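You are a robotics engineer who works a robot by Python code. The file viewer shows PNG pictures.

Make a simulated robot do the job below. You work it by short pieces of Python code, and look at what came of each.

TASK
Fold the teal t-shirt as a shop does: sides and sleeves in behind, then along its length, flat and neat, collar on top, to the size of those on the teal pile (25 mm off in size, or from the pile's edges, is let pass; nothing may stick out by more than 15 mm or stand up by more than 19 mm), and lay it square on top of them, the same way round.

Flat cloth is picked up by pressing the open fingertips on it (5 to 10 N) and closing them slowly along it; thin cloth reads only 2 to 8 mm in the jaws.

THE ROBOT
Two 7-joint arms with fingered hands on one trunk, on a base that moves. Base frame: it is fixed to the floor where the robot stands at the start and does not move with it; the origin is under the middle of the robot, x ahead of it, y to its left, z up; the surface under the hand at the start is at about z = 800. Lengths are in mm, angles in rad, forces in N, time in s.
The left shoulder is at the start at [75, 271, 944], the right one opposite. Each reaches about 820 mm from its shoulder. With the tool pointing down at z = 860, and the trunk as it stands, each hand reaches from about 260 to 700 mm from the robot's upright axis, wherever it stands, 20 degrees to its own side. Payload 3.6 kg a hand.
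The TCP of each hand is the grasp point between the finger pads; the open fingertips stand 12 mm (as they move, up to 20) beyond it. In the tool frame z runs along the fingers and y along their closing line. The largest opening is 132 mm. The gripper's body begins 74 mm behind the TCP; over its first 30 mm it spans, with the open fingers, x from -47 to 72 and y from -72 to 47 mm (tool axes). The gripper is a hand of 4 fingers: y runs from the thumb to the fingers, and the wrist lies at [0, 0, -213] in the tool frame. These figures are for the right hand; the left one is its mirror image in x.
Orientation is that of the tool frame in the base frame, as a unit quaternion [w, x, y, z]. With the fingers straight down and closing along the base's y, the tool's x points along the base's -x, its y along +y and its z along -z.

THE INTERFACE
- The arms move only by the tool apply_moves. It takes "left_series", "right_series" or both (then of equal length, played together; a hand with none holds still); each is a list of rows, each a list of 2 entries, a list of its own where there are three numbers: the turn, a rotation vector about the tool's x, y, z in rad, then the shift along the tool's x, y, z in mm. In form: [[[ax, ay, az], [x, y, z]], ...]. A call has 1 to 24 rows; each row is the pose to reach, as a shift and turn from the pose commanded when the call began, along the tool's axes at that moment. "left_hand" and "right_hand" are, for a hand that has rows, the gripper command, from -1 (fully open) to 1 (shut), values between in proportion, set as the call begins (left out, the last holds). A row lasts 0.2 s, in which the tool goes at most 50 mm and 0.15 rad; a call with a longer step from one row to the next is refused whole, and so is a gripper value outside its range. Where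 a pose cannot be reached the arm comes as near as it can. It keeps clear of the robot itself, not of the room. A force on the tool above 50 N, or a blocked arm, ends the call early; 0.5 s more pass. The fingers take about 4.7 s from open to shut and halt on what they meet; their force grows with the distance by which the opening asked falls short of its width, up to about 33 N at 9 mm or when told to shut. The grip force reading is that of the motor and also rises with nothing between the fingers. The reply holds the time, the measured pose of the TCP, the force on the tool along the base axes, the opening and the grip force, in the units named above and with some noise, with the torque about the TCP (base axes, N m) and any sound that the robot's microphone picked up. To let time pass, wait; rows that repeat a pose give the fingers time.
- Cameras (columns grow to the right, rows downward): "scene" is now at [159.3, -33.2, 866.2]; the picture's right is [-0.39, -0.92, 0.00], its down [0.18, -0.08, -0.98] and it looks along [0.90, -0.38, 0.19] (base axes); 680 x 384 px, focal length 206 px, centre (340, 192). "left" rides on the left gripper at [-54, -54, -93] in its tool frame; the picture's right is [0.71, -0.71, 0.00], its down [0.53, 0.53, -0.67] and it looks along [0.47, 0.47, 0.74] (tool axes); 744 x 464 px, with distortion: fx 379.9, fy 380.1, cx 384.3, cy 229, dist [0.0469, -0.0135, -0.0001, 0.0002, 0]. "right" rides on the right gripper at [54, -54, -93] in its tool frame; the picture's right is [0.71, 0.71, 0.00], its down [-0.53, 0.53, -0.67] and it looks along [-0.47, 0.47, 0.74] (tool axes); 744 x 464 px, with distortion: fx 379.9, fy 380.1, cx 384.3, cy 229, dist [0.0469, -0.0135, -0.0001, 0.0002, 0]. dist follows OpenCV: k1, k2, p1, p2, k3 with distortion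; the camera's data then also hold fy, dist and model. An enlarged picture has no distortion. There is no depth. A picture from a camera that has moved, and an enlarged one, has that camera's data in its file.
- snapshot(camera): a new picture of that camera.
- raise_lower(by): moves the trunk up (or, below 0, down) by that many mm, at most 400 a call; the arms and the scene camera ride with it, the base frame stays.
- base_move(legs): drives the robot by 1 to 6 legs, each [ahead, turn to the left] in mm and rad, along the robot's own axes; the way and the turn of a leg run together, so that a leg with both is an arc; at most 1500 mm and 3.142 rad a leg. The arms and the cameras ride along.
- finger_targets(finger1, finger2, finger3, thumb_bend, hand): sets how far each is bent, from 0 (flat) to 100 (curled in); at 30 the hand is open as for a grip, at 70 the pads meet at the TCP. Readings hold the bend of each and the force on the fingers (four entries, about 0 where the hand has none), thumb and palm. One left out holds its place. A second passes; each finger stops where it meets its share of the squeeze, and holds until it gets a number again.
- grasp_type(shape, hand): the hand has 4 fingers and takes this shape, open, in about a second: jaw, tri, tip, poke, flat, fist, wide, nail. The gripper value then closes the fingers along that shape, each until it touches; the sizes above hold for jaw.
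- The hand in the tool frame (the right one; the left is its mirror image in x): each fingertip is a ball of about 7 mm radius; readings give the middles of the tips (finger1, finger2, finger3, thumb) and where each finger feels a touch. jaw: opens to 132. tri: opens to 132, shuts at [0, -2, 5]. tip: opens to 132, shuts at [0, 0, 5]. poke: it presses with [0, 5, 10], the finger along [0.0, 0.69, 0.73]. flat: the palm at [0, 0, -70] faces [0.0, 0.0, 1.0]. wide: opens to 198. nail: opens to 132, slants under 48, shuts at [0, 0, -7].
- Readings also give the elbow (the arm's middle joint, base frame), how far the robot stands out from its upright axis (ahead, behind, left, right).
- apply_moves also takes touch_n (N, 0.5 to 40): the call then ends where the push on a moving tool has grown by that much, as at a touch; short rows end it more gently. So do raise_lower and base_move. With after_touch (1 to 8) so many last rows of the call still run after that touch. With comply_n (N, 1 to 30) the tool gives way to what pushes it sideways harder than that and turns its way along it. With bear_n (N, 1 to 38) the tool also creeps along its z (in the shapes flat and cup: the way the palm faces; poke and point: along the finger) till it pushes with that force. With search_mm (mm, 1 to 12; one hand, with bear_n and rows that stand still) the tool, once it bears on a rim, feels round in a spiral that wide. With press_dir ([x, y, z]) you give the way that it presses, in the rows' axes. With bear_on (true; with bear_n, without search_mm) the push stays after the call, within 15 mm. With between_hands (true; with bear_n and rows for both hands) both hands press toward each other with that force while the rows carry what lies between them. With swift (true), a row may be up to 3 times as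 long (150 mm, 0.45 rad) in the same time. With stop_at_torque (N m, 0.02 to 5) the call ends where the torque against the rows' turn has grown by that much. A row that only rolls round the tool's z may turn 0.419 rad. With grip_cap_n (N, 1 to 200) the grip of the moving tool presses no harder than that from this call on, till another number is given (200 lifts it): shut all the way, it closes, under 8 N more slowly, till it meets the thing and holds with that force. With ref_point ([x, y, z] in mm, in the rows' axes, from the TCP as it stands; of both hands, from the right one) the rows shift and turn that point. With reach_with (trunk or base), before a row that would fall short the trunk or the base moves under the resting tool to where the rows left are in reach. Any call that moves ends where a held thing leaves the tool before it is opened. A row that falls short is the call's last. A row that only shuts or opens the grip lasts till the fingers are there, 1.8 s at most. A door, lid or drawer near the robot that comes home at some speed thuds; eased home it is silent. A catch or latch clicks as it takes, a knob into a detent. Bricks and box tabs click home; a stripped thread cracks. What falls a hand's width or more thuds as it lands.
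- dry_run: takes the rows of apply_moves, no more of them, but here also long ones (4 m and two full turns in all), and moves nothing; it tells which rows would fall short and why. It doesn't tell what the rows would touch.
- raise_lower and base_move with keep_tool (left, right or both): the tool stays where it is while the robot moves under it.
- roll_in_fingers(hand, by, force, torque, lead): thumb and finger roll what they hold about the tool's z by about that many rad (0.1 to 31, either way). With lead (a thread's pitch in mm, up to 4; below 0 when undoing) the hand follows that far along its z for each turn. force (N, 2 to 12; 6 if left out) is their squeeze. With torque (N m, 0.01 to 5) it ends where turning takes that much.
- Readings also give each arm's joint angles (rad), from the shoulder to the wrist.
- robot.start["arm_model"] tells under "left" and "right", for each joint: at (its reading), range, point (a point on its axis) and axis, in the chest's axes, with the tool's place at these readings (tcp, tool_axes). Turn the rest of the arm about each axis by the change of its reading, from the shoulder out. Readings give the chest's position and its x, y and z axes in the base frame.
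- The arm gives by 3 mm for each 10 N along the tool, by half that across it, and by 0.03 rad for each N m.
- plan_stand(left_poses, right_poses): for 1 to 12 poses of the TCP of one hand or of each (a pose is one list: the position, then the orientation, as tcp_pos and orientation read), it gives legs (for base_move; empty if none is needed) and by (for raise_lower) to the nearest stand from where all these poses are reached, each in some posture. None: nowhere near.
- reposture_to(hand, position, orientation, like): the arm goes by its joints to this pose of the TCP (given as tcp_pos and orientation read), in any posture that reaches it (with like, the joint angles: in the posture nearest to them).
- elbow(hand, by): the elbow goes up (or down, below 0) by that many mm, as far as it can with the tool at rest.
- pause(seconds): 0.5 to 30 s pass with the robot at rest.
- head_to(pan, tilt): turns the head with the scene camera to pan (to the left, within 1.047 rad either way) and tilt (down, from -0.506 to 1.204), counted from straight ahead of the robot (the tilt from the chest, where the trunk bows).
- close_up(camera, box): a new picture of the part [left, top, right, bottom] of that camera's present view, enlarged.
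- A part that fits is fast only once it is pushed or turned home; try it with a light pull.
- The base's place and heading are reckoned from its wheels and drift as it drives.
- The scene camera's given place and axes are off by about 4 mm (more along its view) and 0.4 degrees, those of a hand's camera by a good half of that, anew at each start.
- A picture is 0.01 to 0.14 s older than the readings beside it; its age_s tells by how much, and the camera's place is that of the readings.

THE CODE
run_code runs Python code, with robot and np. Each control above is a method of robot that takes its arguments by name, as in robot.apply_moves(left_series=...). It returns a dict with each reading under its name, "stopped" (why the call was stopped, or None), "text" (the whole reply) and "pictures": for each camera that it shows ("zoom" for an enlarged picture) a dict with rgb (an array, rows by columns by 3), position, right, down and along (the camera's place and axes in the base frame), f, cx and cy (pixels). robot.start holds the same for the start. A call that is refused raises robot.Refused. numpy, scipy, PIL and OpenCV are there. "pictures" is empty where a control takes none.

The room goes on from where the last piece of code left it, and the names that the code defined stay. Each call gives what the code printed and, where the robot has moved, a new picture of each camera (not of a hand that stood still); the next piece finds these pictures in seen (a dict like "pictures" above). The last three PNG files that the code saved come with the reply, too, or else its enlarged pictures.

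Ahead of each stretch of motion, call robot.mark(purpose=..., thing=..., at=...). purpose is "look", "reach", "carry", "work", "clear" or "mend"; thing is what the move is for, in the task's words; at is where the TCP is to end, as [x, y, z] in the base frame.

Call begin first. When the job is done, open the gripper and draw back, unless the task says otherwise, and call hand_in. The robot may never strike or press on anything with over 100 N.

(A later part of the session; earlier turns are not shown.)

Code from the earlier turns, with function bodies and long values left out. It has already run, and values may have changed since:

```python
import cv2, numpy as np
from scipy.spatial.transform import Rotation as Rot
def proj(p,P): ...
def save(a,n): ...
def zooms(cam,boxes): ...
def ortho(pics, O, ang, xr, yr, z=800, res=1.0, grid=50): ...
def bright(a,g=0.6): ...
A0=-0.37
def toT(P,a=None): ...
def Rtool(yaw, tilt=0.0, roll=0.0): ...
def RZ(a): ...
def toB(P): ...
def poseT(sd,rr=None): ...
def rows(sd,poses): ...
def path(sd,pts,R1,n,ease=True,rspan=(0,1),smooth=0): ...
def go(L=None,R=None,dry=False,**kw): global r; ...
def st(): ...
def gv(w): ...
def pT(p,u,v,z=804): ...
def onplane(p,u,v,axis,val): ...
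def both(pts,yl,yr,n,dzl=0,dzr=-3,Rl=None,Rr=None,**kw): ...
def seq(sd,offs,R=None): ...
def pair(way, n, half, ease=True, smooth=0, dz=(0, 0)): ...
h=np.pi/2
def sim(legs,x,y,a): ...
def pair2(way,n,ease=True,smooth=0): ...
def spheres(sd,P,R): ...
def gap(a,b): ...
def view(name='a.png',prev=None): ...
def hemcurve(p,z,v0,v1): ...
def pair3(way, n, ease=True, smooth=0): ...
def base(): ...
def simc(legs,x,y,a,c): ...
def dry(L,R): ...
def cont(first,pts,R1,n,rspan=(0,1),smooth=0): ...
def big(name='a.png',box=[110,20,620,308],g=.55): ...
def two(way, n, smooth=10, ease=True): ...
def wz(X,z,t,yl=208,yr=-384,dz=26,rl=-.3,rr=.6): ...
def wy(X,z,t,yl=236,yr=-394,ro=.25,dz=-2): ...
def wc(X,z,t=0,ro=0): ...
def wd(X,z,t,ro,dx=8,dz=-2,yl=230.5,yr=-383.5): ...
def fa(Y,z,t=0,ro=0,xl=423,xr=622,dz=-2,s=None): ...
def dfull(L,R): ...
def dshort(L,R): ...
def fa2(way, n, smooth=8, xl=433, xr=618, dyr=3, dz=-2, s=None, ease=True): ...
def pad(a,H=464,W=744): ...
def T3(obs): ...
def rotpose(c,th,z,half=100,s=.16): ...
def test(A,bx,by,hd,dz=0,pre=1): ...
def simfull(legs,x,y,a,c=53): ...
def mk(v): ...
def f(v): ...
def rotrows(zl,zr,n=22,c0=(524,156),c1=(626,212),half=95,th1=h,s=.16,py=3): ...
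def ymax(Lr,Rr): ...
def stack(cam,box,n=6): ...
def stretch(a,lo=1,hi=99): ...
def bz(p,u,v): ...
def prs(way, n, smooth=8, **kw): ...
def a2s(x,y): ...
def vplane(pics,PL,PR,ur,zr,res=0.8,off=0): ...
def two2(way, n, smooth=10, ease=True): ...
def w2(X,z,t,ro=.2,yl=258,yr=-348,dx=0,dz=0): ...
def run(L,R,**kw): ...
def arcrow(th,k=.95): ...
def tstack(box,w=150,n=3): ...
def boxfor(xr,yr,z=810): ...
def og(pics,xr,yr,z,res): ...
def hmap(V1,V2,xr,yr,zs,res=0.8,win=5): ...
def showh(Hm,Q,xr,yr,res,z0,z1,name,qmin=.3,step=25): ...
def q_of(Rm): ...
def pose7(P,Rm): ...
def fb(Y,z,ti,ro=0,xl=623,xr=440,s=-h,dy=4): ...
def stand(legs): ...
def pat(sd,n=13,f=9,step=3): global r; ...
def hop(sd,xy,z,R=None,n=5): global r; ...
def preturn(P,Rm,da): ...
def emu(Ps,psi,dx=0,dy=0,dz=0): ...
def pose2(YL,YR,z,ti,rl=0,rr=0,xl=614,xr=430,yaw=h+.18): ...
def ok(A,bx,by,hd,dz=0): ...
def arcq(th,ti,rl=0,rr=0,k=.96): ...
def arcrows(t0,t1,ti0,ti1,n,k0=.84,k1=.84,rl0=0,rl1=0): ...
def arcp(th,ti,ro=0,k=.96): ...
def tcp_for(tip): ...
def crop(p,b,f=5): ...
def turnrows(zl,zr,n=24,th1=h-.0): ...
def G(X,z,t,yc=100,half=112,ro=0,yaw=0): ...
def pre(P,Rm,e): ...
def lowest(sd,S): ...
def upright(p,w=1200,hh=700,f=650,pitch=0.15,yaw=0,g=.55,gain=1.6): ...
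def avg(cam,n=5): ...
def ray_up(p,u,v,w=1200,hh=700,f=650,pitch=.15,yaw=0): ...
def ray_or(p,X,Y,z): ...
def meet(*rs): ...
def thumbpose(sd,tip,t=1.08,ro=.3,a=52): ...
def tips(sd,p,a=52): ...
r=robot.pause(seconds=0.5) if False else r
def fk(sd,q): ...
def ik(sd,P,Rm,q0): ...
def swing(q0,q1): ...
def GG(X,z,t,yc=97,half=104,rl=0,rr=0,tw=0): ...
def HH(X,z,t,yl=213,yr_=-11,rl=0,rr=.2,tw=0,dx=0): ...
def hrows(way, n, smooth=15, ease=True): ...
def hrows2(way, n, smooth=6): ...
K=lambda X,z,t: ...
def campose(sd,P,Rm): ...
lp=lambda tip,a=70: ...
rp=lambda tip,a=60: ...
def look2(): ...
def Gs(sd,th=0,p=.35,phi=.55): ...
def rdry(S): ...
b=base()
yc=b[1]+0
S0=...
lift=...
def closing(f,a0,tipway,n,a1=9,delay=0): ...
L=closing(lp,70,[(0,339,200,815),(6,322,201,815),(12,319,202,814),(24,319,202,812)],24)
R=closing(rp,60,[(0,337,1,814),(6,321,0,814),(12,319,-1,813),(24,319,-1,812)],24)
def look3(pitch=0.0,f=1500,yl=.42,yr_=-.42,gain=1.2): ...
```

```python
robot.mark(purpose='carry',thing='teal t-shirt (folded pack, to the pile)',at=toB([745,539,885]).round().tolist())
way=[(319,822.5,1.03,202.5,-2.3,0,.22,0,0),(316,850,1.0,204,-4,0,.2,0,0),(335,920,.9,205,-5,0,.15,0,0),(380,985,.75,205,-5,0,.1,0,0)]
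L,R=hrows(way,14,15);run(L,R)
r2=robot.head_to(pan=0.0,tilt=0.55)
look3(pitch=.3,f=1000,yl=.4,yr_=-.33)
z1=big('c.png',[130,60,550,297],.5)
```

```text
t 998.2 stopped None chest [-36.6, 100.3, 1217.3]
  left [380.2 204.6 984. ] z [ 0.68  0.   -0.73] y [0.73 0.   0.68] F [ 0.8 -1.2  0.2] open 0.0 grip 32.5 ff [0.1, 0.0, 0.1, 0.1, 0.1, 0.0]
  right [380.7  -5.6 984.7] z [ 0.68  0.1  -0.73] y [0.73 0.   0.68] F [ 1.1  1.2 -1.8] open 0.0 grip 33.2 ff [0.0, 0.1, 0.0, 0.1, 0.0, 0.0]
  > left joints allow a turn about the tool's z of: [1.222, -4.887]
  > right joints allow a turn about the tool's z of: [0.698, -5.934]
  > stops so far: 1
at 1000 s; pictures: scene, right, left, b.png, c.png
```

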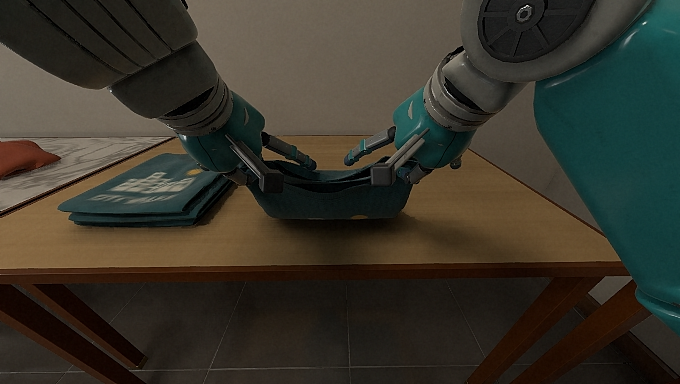

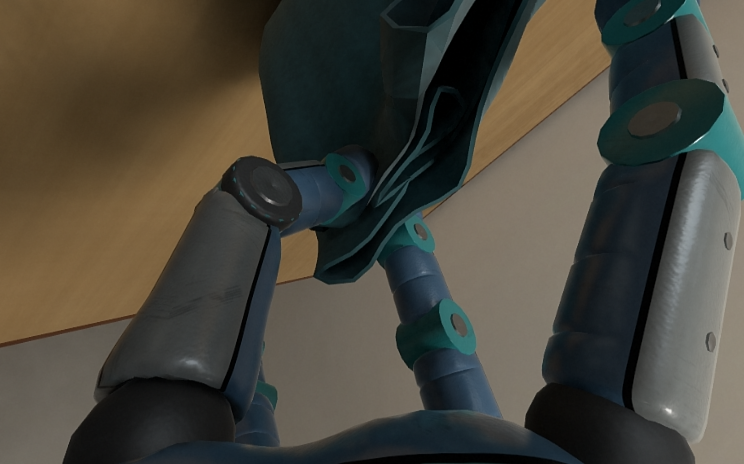

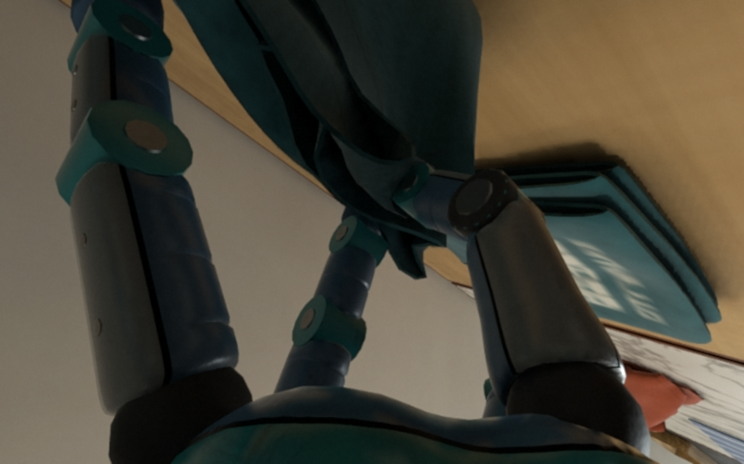

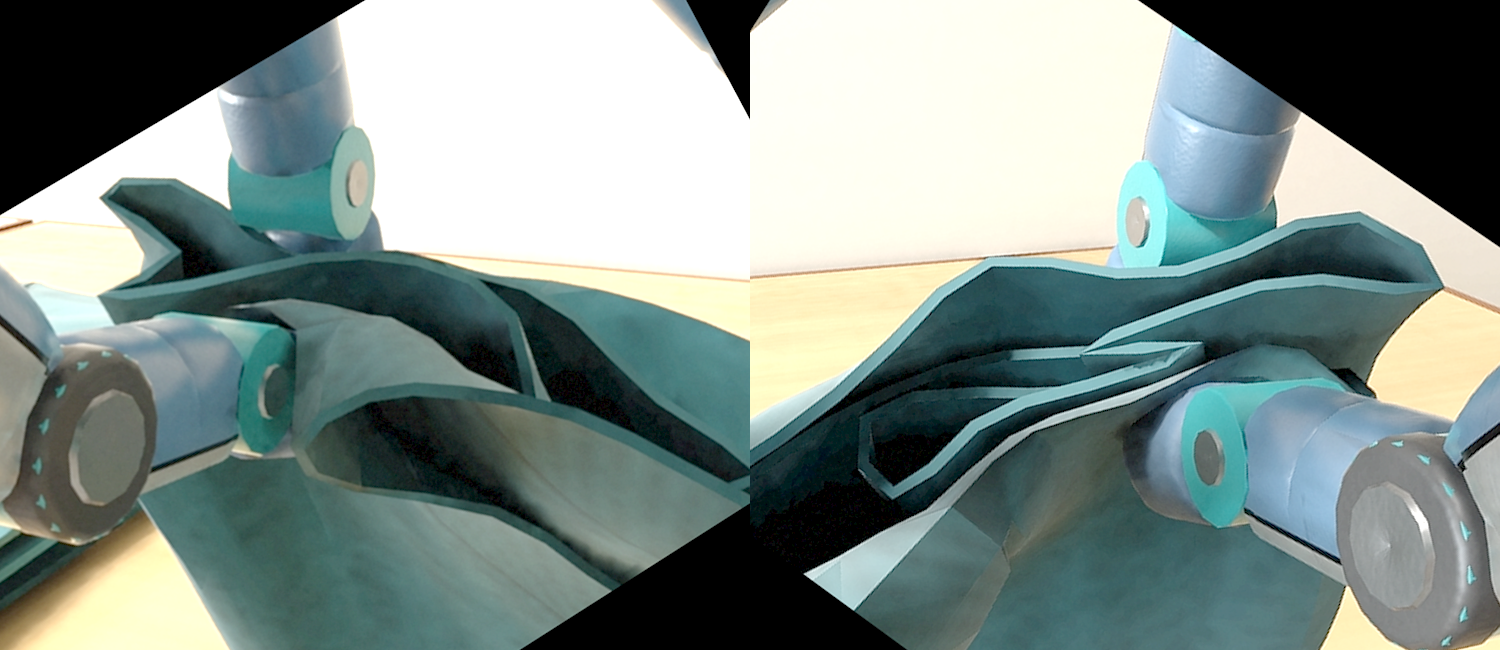

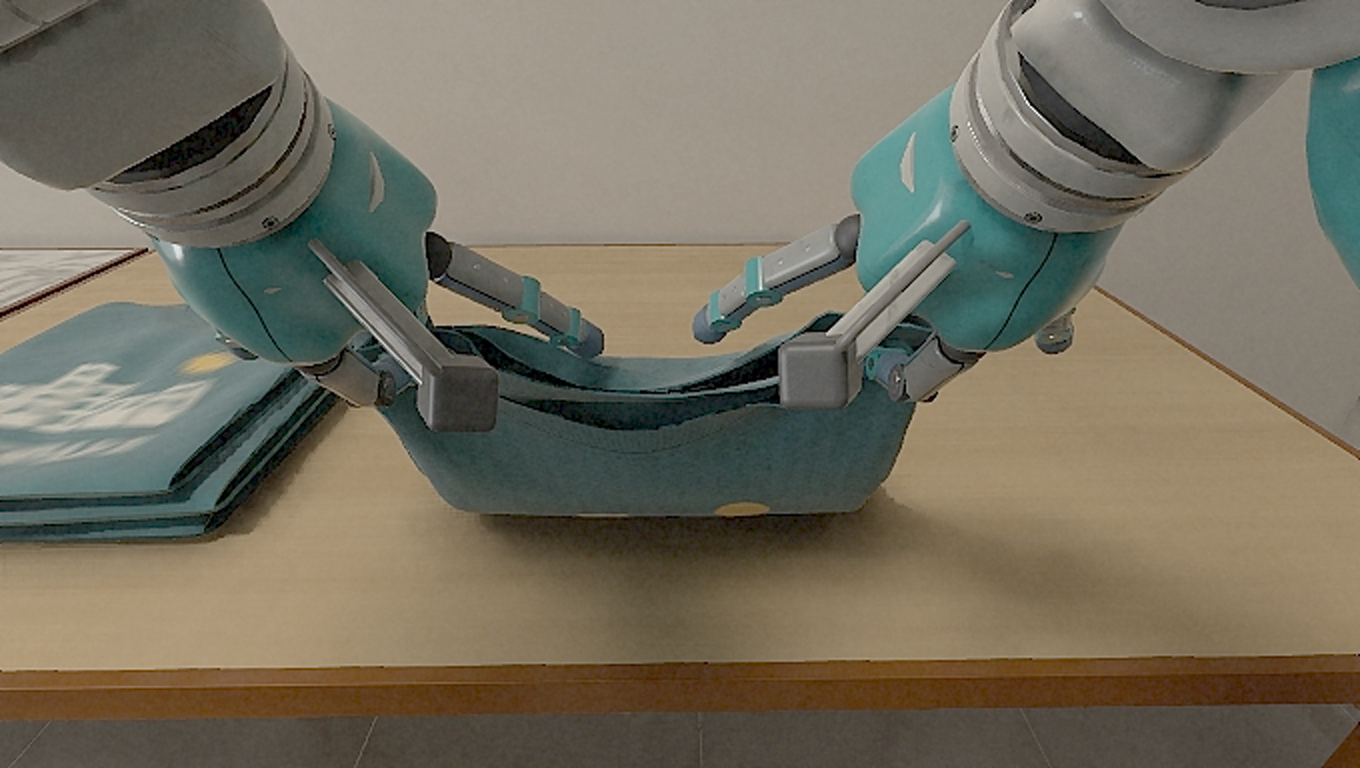

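```python
way=[(380.5,984.5,.75,204.6,-5.5,0,.1,0,0),(450,1050,.6,205,-5,0,.05,0,0),(530,1095,.5,205,-5,0,0,0,0),(555,1130,.42,205,-5,0,0,0,0),(555,1150,.4,205,-5,0,0,0,0)]
L,R=hrows(way,18,15);run(L,R)
r2=robot.head_to(pan=0.0,tilt=0.25)
look3(pitch=.65,f=1000,yl=.45,yr_=-.45)
z1=big('c.png',[130,70,550,307],.5)
```

```text
t 1004.5 stopped None chest [-36.3, 100.2, 1217.8]
  left [ 553.8  204.9 1150.6] z [ 0.4  -0.   -0.92] y [ 0.92 -0.    0.4 ] F [ 0.4 -0.7 -0.3] open 0.0 grip 32.4 ff [0.0, 0.1, 0.0, 0.1, 0.0, 0.0]
  right [ 554.7   -5.1 1150.1] z [ 0.4   0.01 -0.92] y [ 0.92 -0.    0.4 ] F [ 0.6  1.  -1.3] open 0.0 grip 33.3 ff [0.0, 0.1, 0.1, 0.0, 0.0, 0.1]
  > left joints allow a turn about the tool's z of: [0.698, -5.585]
  > right joints allow a turn about the tool's z of: [1.745, -3.84]
  > stops so far: 1
at 1006 s; pictures: scene, right, left, b.png, c.png
```

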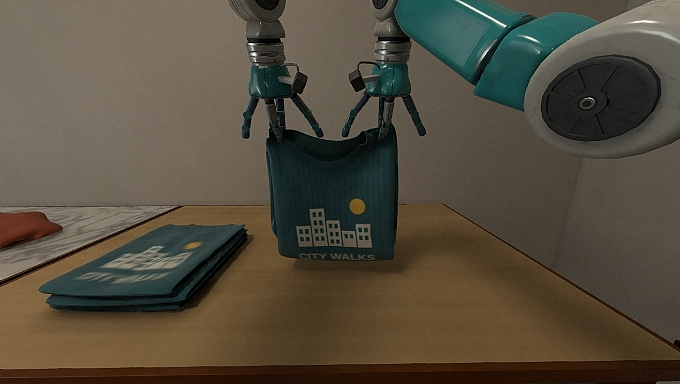

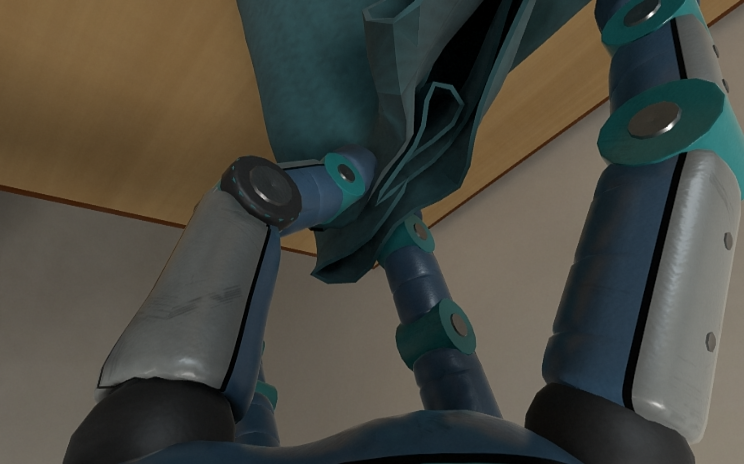

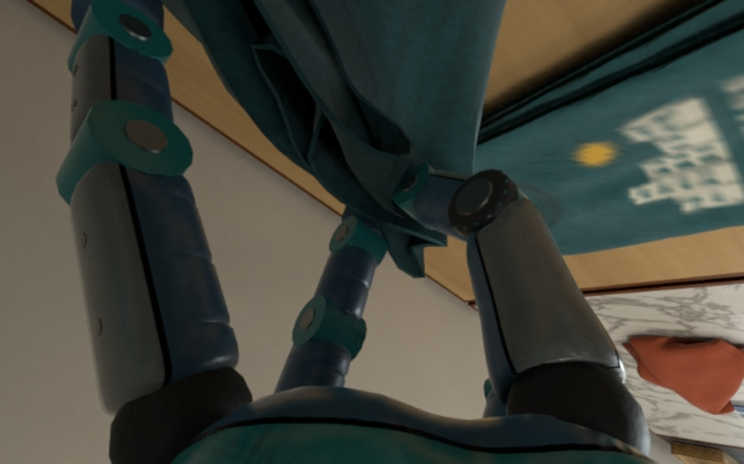

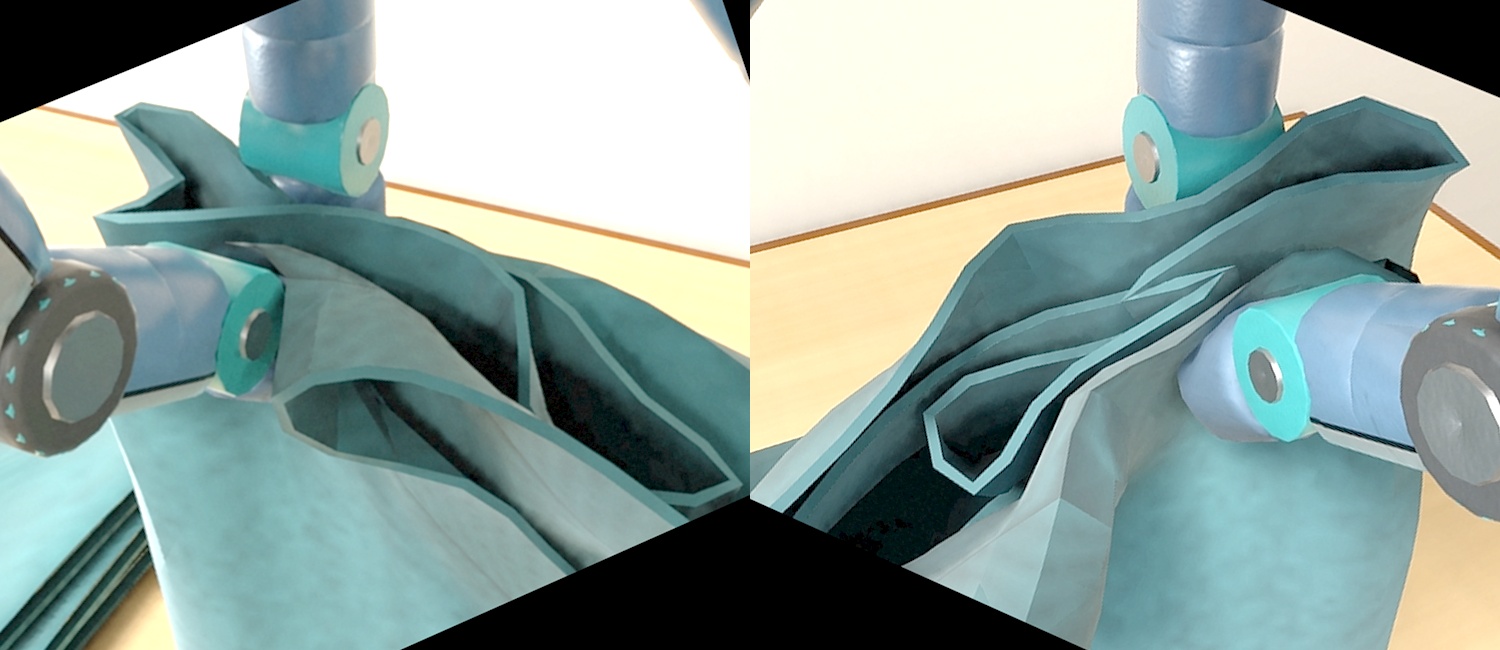

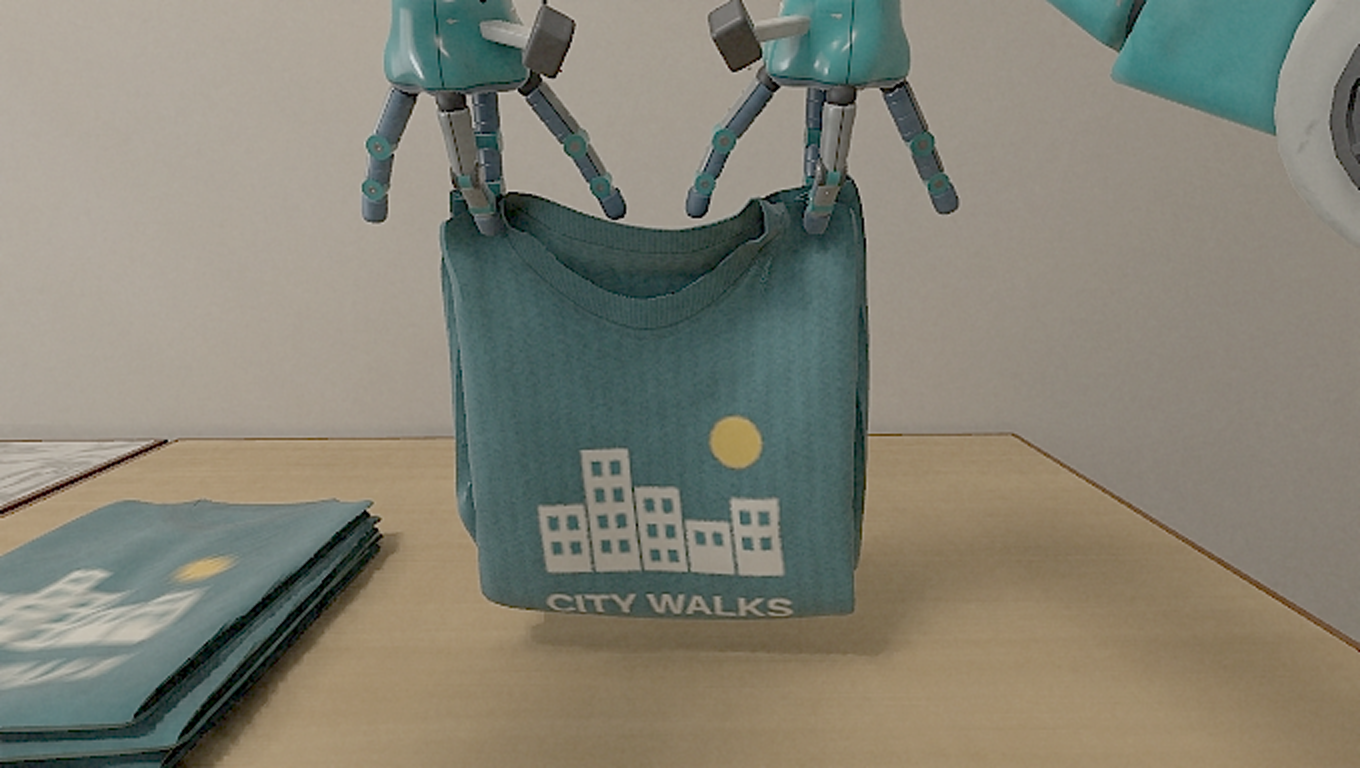

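```python
V1=tstack((250,110,420,275),w=90,n=3)
def vpl(pics,X,yr,zr,res=.45,g=.7):
    ys=np.arange(yr[1],yr[0],-res);zs=np.arange(zr[1],zr[0],-res)
    P=toB([X,0,0])+ys[None,:,None]*toB([0,1,0])+zs[:,None,None]*np.array([0,0,1.])
    out=np.zeros(P.shape,np.uint8)
    for p in pics:
        uv=proj(p,P);hh,w=p['rgb'].shape[:2];ok_=(uv[...,0]>=1)&(uv[...,0]<w-1)&(uv[...,1]>=1)&(uv[...,1]<hh-1)
        uv=np.nan_to_num(uv).astype(np.float32);im=cv2.remap(np.ascontiguousarray(p['rgb']),uv[...,0]-.5,uv[...,1]-.5,cv2.INTER_LINEAR);out[ok_]=im[ok_]
    out=bright(out,g);ov=out.copy()
    for z in range(int(np.ceil(zr[0]/25))*25,zr[1],25):
        i=int((zr[1]-z)/res);cv2.line(ov,(0,i),(out.shape[1],i),(255,255,255),1)
        for o in(out,ov):cv2.putText(o,str(z),(2,i-2),0,.4,(255,255,0),1)
    for y in range(int(np.ceil(yr[0]/25))*25,yr[1],25):
        j=int((yr[1]-y)/res);cv2.line(ov,(j,0),(j,len(out)),(255,255,255),1)
        for o in(out,ov):cv2.putText(o,str(y),(j+2,12),0,.4,(255,255,0),1)
    return cv2.addWeighted(ov,.22,out,.78,0)
save(vpl(V1,560,(-90,290),(800,1200)),'a.png')
a=stack('left',[150,0,560,260],5);b_=stack('right',[220,0,600,280],5)
save(np.hstack([bright(np.clip(a['f32']*2.2,0,255),.6),bright(np.clip(b_['f32']*2,0,255),.6)]),'b.png')
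```

```text
at 1006 s; pictures: a.png, b.png
```

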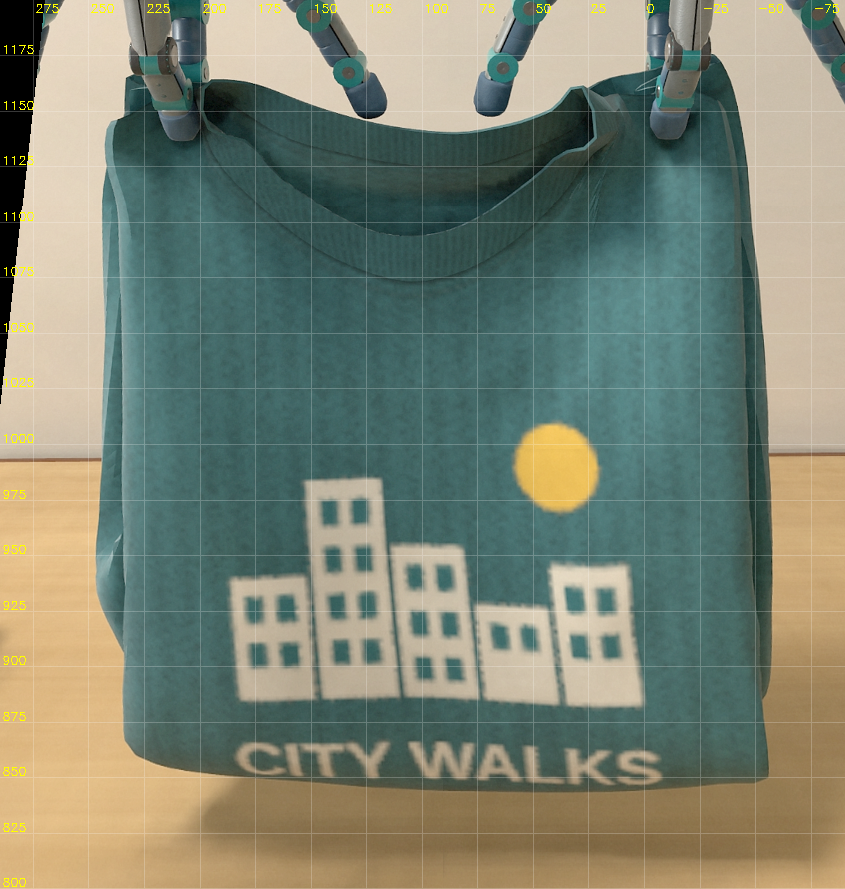

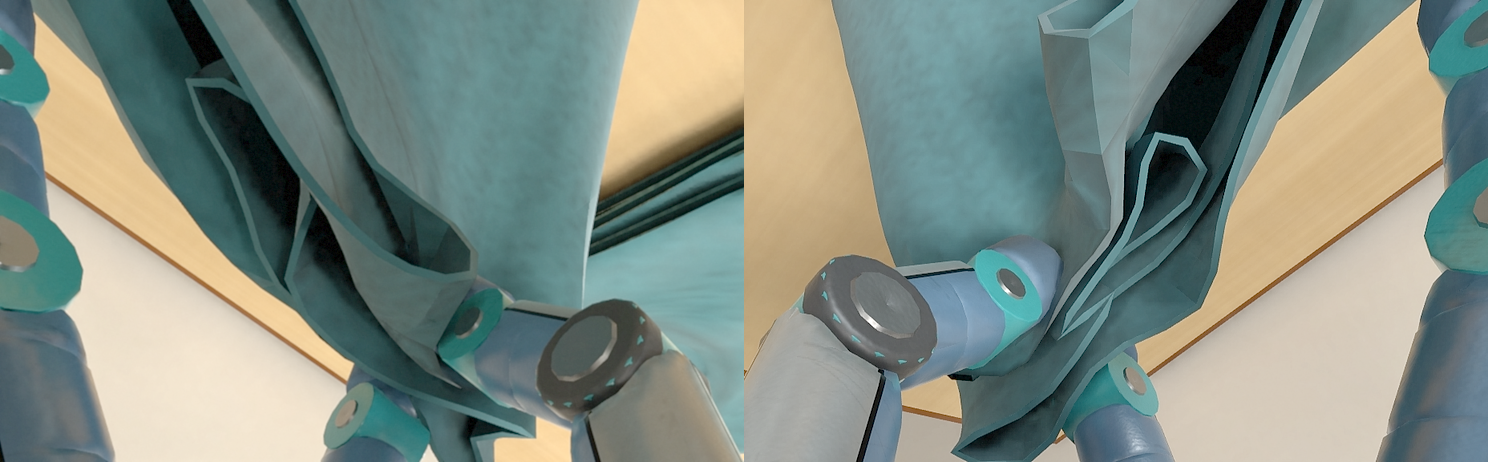

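```python
b=base();print(r['stands out'])
def KK(X,z,t,bx_,dz=0,yc=None,half=105):
    yc=b[1]+15 if yc is None else yc
    return GG(X+b[0]-bx_,z-dz,t,yc,half)
for bx_,dz in [(150,0),(165,0),(175,0),(150,-60),(165,-60),(175,-90)]:
    for te in (-.15,-.3,-.45):
        A=[KK(600,990,0,bx_,dz),KK(690,915,te*.7,bx_,dz),KK(730,887,te,bx_,dz),KK(765,892,te*.5,bx_,dz),KK(805,890,.15,bx_,dz)]
        print(bx_,dz,te,test(A,*b)[:130])
for bx_,dz in [(150,0),(165,0),(100,0),(100,-60),(60,-60)]:
    A=[KK(440,1200,.15,bx_,dz),KK(430,1165,.1,bx_,dz),KK(500,1095,0,bx_,dz),KK(600,990,0,bx_,dz)]
    print('start',bx_,dz,test(A,*b)[:130])
```

```text
[640.0, 260.0, 380.0, 350.0]
150 0 -0.15 left row 4, 5  row 4: the arm is stretched short by 27.0 mm and 0.052 rad | right row 3, 4, 5  row 3: the arm is stretched short b
150 0 -0.3 left row 3, 4, 5  row 3: the arm is stretched short by 22.0 mm and 0.035 rad | right row 3, 4, 5  row 3: the arm is stretched shor
150 0 -0.45 left row 3, 4, 5  row 3: the arm is stretched short by 42.0 mm and 0.122 rad | right row 3, 4, 5  row 3: the arm is stretched shor
165 0 -0.15 right row 4, 5  row 4: the arm is stretched short by 19.0 mm and 0.035 rad
165 0 -0.3 left row 3, 4, 5  row 3: the arm is stretched short by 11.0 mm and 0.017 rad | right row 3, 4, 5  row 3: the arm is stretched shor
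165 0 -0.45 left row 3, 4, 5  row 3: the arm is stretched short by 31.0 mm and 0.087 rad | right row 3, 4, 5  row 3: the arm is stretched shor
175 0 -0.15 every row is in reach
175 0 -0.3 left row 3, 4  row 3: the arm is stretched short by 5.0 mm and 0.0 rad | right row 3, 4, 5  row 3: the arm is stretched short by 1
175 0 -0.45 left row 3, 4, 5  row 3: the arm is stretched short by 24.0 mm and 0.07 rad | right row 3, 4, 5  row 3: the arm is stretched short
150 -60 -0.15 left row 4  row 4: the arm is stretched short by 7.0 mm and 0.017 rad | right row 4, 5  row 4: the arm is stretched short by 27.0 
150 -60 -0.3 left row 3, 4, 5  row 3: the arm is stretched short by 15.0 mm and 0.017 rad | right row 3, 4, 5  row 3: the arm is stretched shor
150 -60 -0.45 left row 3, 4, 5  row 3: the arm is stretched short by 34.0 mm and 0.087 rad | right row 3, 4, 5  row 3: the arm is stretched shor
165 -60 -0.15 every row is in reach
165 -60 -0.3 left row 3, 4  row 3: the arm is stretched short by 3.0 mm and 0.0 rad | right row 3, 4, 5  row 3: the arm is stretched short by 1
165 -60 -0.45 left row 3, 4, 5  row 3: the arm is stretched short by 23.0 mm and 0.07 rad | right row 3, 4, 5  row 3: the arm is stretched short
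175 -90 -0.15 every row is in reach
175 -90 -0.3 every row is in reach
175 -90 -0.45 left row 3, 4  row 3: the arm is stretched short by 15.0 mm and 0.035 rad | right row 3, 4, 5  row 3: the arm is stretched short b
start 150 0 every row is in reach
start 165 0 every row is in reach
start 100 0 every row is in reach
start 100 -60 every row is in reach
start 60 -60 every row is in reach
at 1006 s; pictures: scene
```

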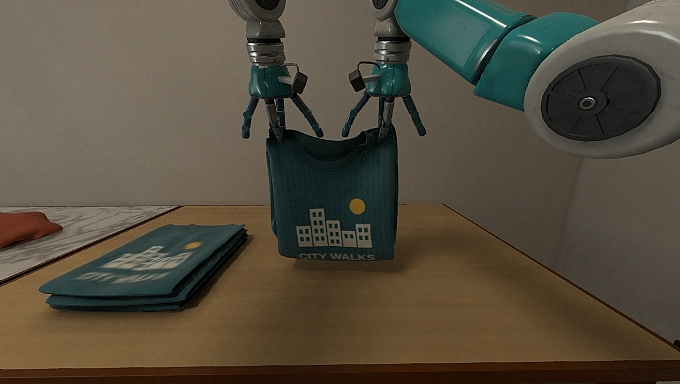

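```python
print(st())
print(base())
```

```text
t 1004.5 stopped None chest [-36.3, 100.2, 1217.8]
  left [ 553.8  204.9 1150.6] z [ 0.4  -0.   -0.92] y [ 0.92 -0.    0.4 ] F [ 0.4 -0.7 -0.3] open 0.0 grip 32.4 ff [0.0, 0.1, 0.0, 0.1, 0.0, 0.0]
  right [ 554.7   -5.1 1150.1] z [ 0.4   0.01 -0.92] y [ 0.92 -0.    0.4 ] F [ 0.6  1.  -1.3] open 0.0 grip 33.3 ff [0.0, 0.1, 0.1, 0.0, 0.0, 0.1]
  > left joints allow a turn about the tool's z of: [0.698, -5.585]
  > right joints allow a turn about the tool's z of: [1.745, -3.84]
  > stops so far: 1
None
(np.float64(-78.6), np.float64(83.4), 0.009)
at 1006 s; pictures: none, as the robot has not moved
```

```python
p=avg('scene',4)
save(cv2.resize(bright(p['rgb'],.6),None,fx=2,fy=2,interpolation=cv2.INTER_CUBIC),'a.png')
pl=avg('left',2);pr=avg('right',2)
save(np.hstack([pl['rgb'],pr['rgb']]),'b.png')
print({k:(v if not isinstance(v,(dict,np.ndarray)) else type(v)) for k,v in r.items() if k not in('text','pictures')})
```

```text
{'stopped': None, 'time': 1004.5, 'left_tcp_pos': [590.4, -9.2, 1150.6], 'left_orientation': [0.168, 0.808, 0.553, 0.114], 'left_contact_force': [0.1, -0.8, -0.3], 'left_torque': [0.05, 0.03, 0.01], 'left_opening': 0.0, 'left_gripper_force': 32.4, 'left_shape': 'tip', 'left_bend': [23.0, 67.0, 27.0, 70.0], 'left_finger forces': [0.0, 0.1, 0.0, 0.1, 0.0, 0.0], 'left_fingertips': [[-79.3, 0.1, 3.2], [0.0, 5.1, 8.8], [75.7, -1.0, 3.5], [-0.2, -9.6, 6.8]], 'left_joint angles': [2.046, 0.618, -1.923, 1.171, -1.189, 1.075, -2.279], 'left_elbow': [365.9, 270.1, 1389.1], 'right_tcp_pos': [515.3, -205.3, 1150.1], 'right_orientation': [0.165, 0.808, 0.553, 0.117], 'right_contact_force': [0.9, 0.7, -1.3], 'right_torque': [-0.08, 0.03, -0.05], 'right_opening': 0.0, 'right_gripper_force': 33.3, 'right_shape': 'tip',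 'right_bend': [28.0, 68.0, 17.0, 69.0], 'right_finger forces': [0.0, 0.1, 0.1, 0.0, 0.0, 0.1], 'right_fingertips': [[74.8, 0.1, 4.0], [0.0, 3.2, 8.6], [-85.2, 0.5, -0.6], [-0.2, -10.6, 7.7]], 'right_joint angles': [1.377, 0.075, -0.155, 1.058, 0.281, -1.927, 0.511], 'right_elbow': [204.1, -223.9, 1181.0], "left joints allow a turn about the tool's z of": [0.698, -5.585], "right joints allow a turn about the tool's z of": [1.745, -3.84], 'trunk travel left (down, up)': [-495.0, 181.0], 'robot x, y, heading': [-43.1, 106.2, -0.361], 'stands out': [640.0, 260.0, 380.0, 350.0], 'chest position': [-36.3, 100.2, 1217.8], 'chest axes': [[0.9329, -0.36, -0.0121], [0.36, 0.933, 0.0], [0.0113, -0.0043, 0.9999]], 'head pan, tilt': [-0.002, 0.552], 'stops so far': 1}
at 1006 s; pictures: a.png, b.png
```

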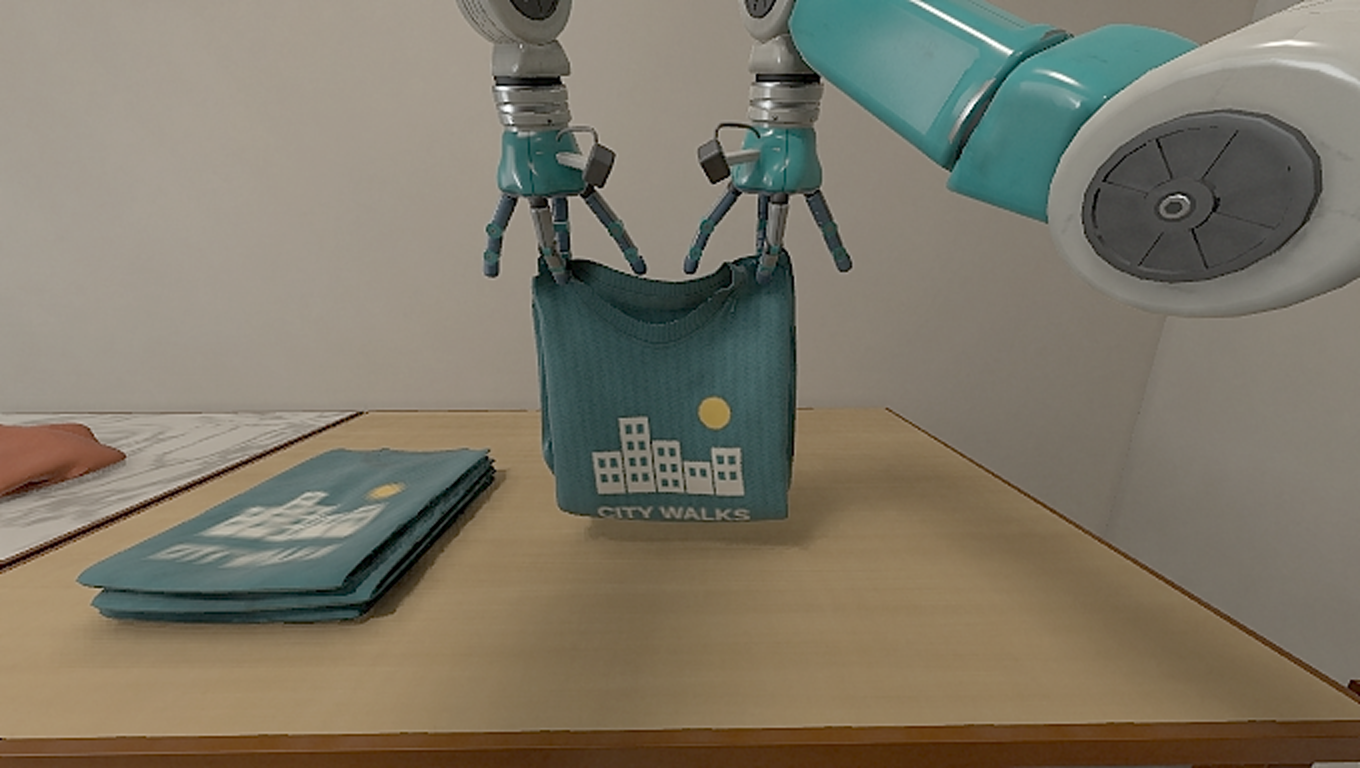

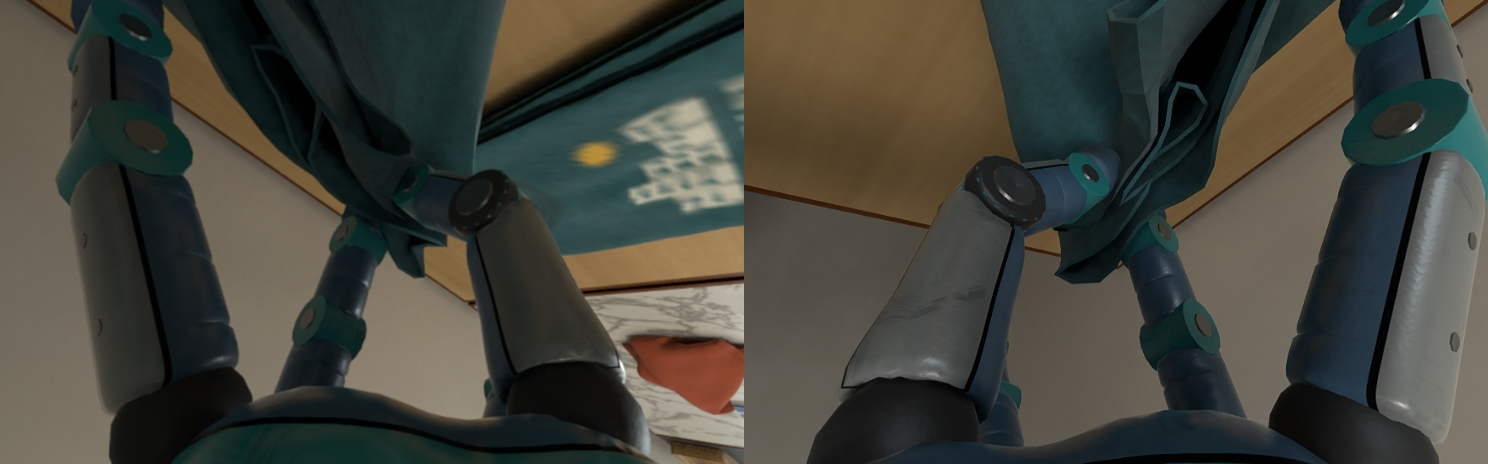

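```python
robot.mark(purpose='look',thing='way to the teal pile',at=toB([554,100,1150]).round().tolist())
r=robot.head_to(pan=0.9,tilt=0.45)
p=avg('scene',4)
save(cv2.resize(bright(p['rgb'],.6),None,fx=2,fy=2,interpolation=cv2.INTER_CUBIC),'a.png')
print(toT(p['position']),toT(p['along']))
for legs in ([[70,1.3],[345,0],[70,-1.3]],[[100,1.2],[340,0],[100,-1.2]]):
    tr=simfull(legs,*base());print(tr[49::50].round(2))
```

```text
[  60.73751853  153.12607173 1124.7       ] [ 0.55927817  0.70591474 -0.4346    ]
[[1.2210e+01 7.2590e+01 1.3100e+00]
 [1.0150e+02 4.0584e+02 1.3100e+00]
 [1.1375e+02 4.9646e+02 1.0000e-02]]
[[3.2830e+01 8.8140e+01 1.2100e+00]
 [1.5317e+02 4.0613e+02 1.2100e+00]
 [1.9613e+02 5.0906e+02 1.0000e-02]]
at 1007 s; pictures: scene, a.png
```

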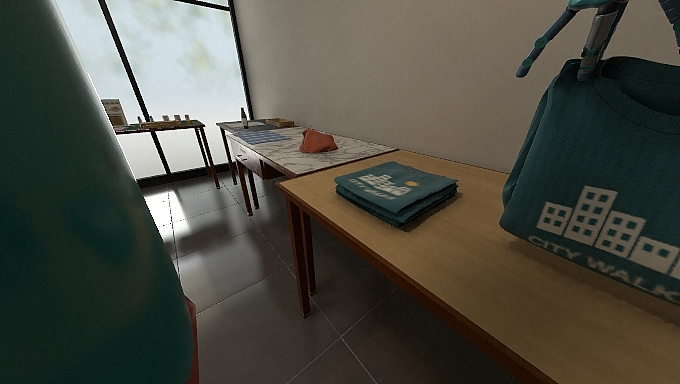

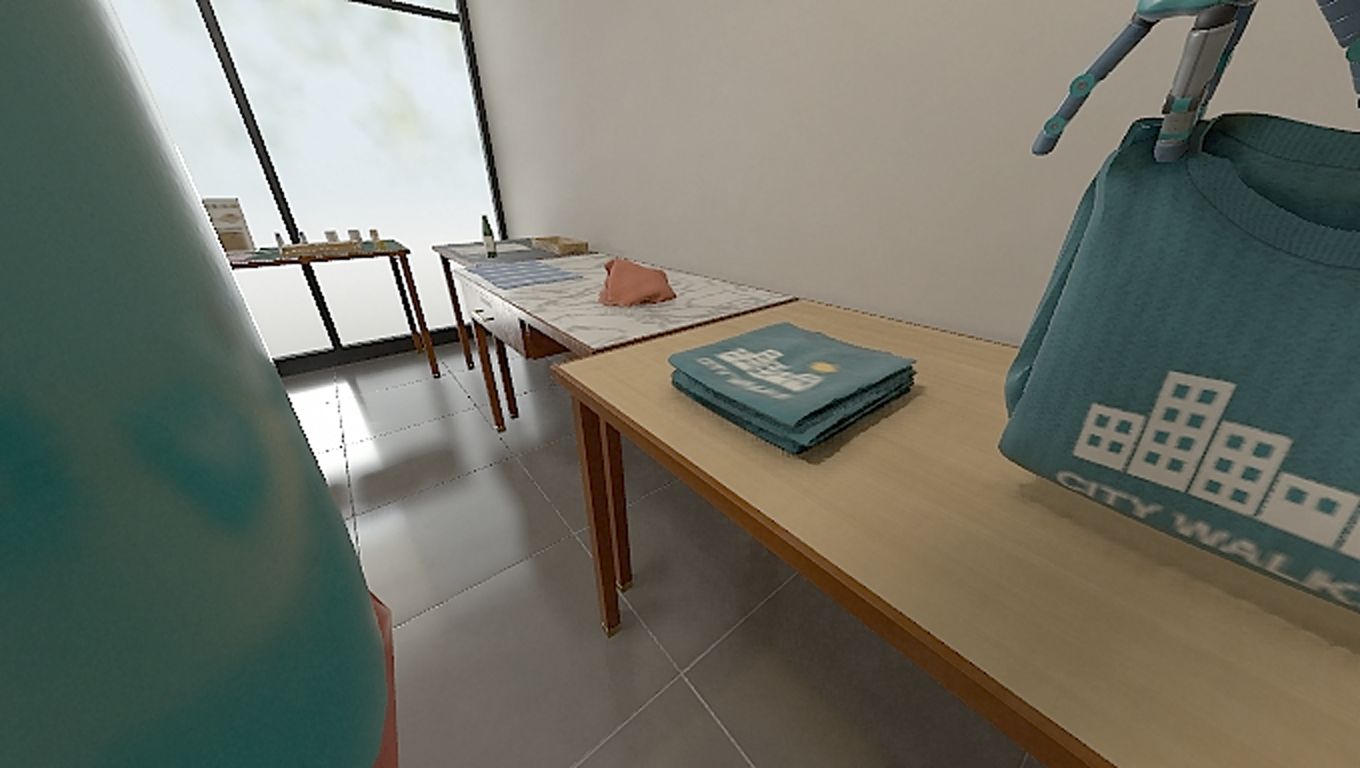

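```python
from scipy.optimize import fsolve
b=base()
def legsfor(v): return [[40,v[0]],[v[1],0],[40,-v[0]-b[2]]]
v=fsolve(lambda v:simfull(legsfor(v),*b)[-1][:2]-[25,524],[1.4,400]);legs=[[round(float(a),1),round(float(t),3)] for a,t in legsfor(v)];print(legs,simfull(legs,*b)[49::50].round(2))
for X,z,t in [(372,1215,.2),(372,1240,.2),(400,1240,.25)]:
    a,c=GG(X,z,t,100,105)
    L=path('left',[[540,205,1185],a[0]],a[1],12,smooth=25);R=path('right',[[540,-5,1185],c[0]],c[1],12,smooth=25)
    print(X,z,t,dshort(L,R))
```

```text
[[40.0, 1.438], [394.5, 0.0], [40.0, -1.447]] [[ -4.79  55.66   1.45]
 [ 43.92 447.14   1.45]
 [ 24.9  523.97   0.  ]]
372 1215 0.2 every row is in reach
372 1240 0.2 every row is in reach
400 1240 0.25 every row is in reach
at 1007 s; pictures: scene
```

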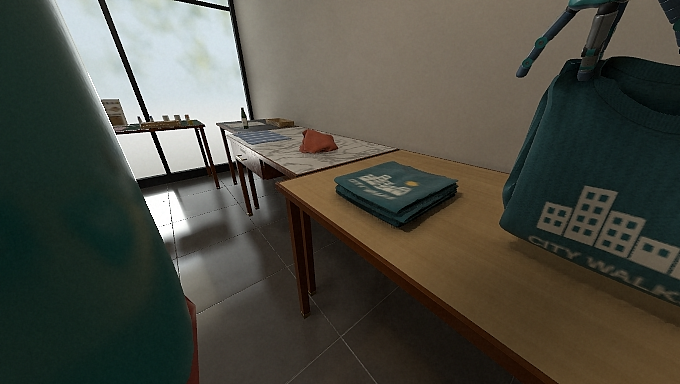

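```python
robot.mark(purpose='carry',thing='folded teal t-shirt to the teal pile',at=toB([485,540,1235]).round().tolist())
a,c=GG(385,1235,.25,100,105)
L=path('left',[[540,205,1185],a[0]],a[1],16,smooth=25);R=path('right',[[540,-5,1185],c[0]],c[1],16,smooth=25)
run(L,R)
r=robot.head_to(pan=0.0,tilt=0.55)
r=robot.base_move(legs=legs);st();print(base())
```

```text
t 1011.0 stopped None chest [-36.5, 100.0, 1218.2]
  left [ 385.   205.2 1236.1] z [ 0.25  0.   -0.97] y [ 0.97 -0.    0.25] F [ 0.8 -0.8 -0.5] open 0.0 grip 32.9 ff [0.0, 0.0, 0.0, 0.1, 0.1, 0.0]
  right [ 384.4   -4.7 1234.5] z [ 0.25 -0.   -0.97] y [ 0.97 -0.01  0.25] F [ 0.1  0.6 -1.1] open 0.0 grip 32.7 ff [0.0, 0.0, 0.0, 0.1, 0.0, 0.0]
  > left joints allow a turn about the tool's z of: [1.047, -5.411]
  > right joints allow a turn about the tool's z of: [1.571, -4.189]
  > stops so far: 1
t 1022.8 stopped None chest [233.6, 481.4, 1218.2]
  left [ 503.7  638.9 1237. ] z [ 0.24 -0.01 -0.97] y [ 0.97 -0.04  0.24] F [ 0.3 -0.8 -0.4] open 0.0 grip 32.8 ff [0.0, 0.0, 0.1, 0.0, 0.2, 0.1]
  right [ 494.8  429.7 1234.7] z [ 0.25 -0.01 -0.97] y [ 0.97 -0.04  0.25] F [ 0.5  0.8 -1.2] open 0.0 grip 32.4 ff [0.0, 0.0, 0.0, 0.1, 0.1, 0.0]
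  > stops so far: 1
(np.float64(39.8), np.float64(528.5), -0.037)
at 1023 s; pictures: scene, right, left
```

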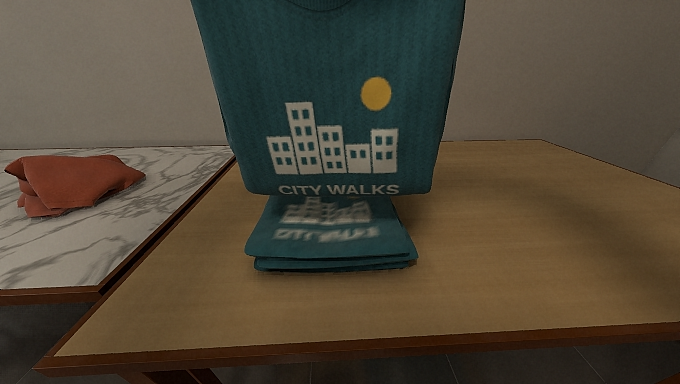

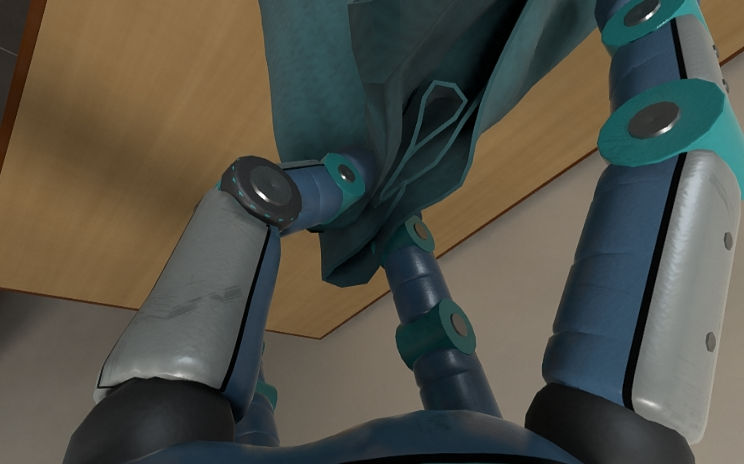

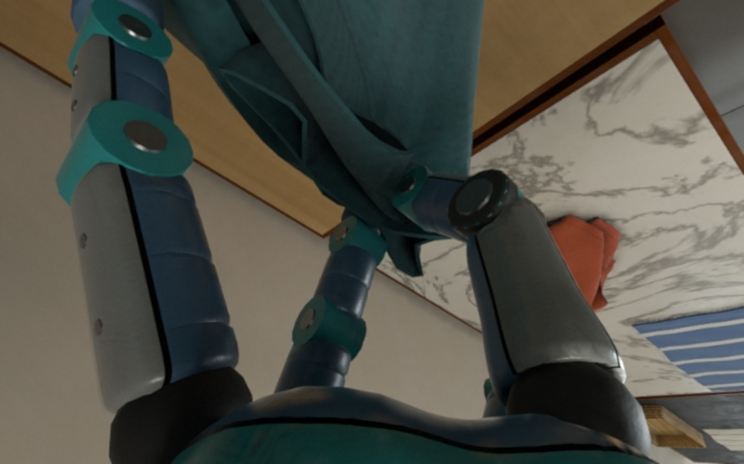

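```python
V=tstack((200,150,460,300),w=130,n=3)
save(ortho(V,(0,0),A0,(400,800),(340,740),858,0.45,25)[0],'a.png')
z=stack('scene',[230,175,440,294],5);save(bright(np.clip(z['f32']*1.6,0,255),.6),'b.png');ZP=z;print(z['rgb'].shape)
p=avg('scene',4);save(ortho([p],(0,0),A0,(280,1200),(-350,1100),800,1.2,50)[0],'c.png')
```

```text
(384, 680, 3)
at 1024 s; pictures: a.png, b.png, c.png
```

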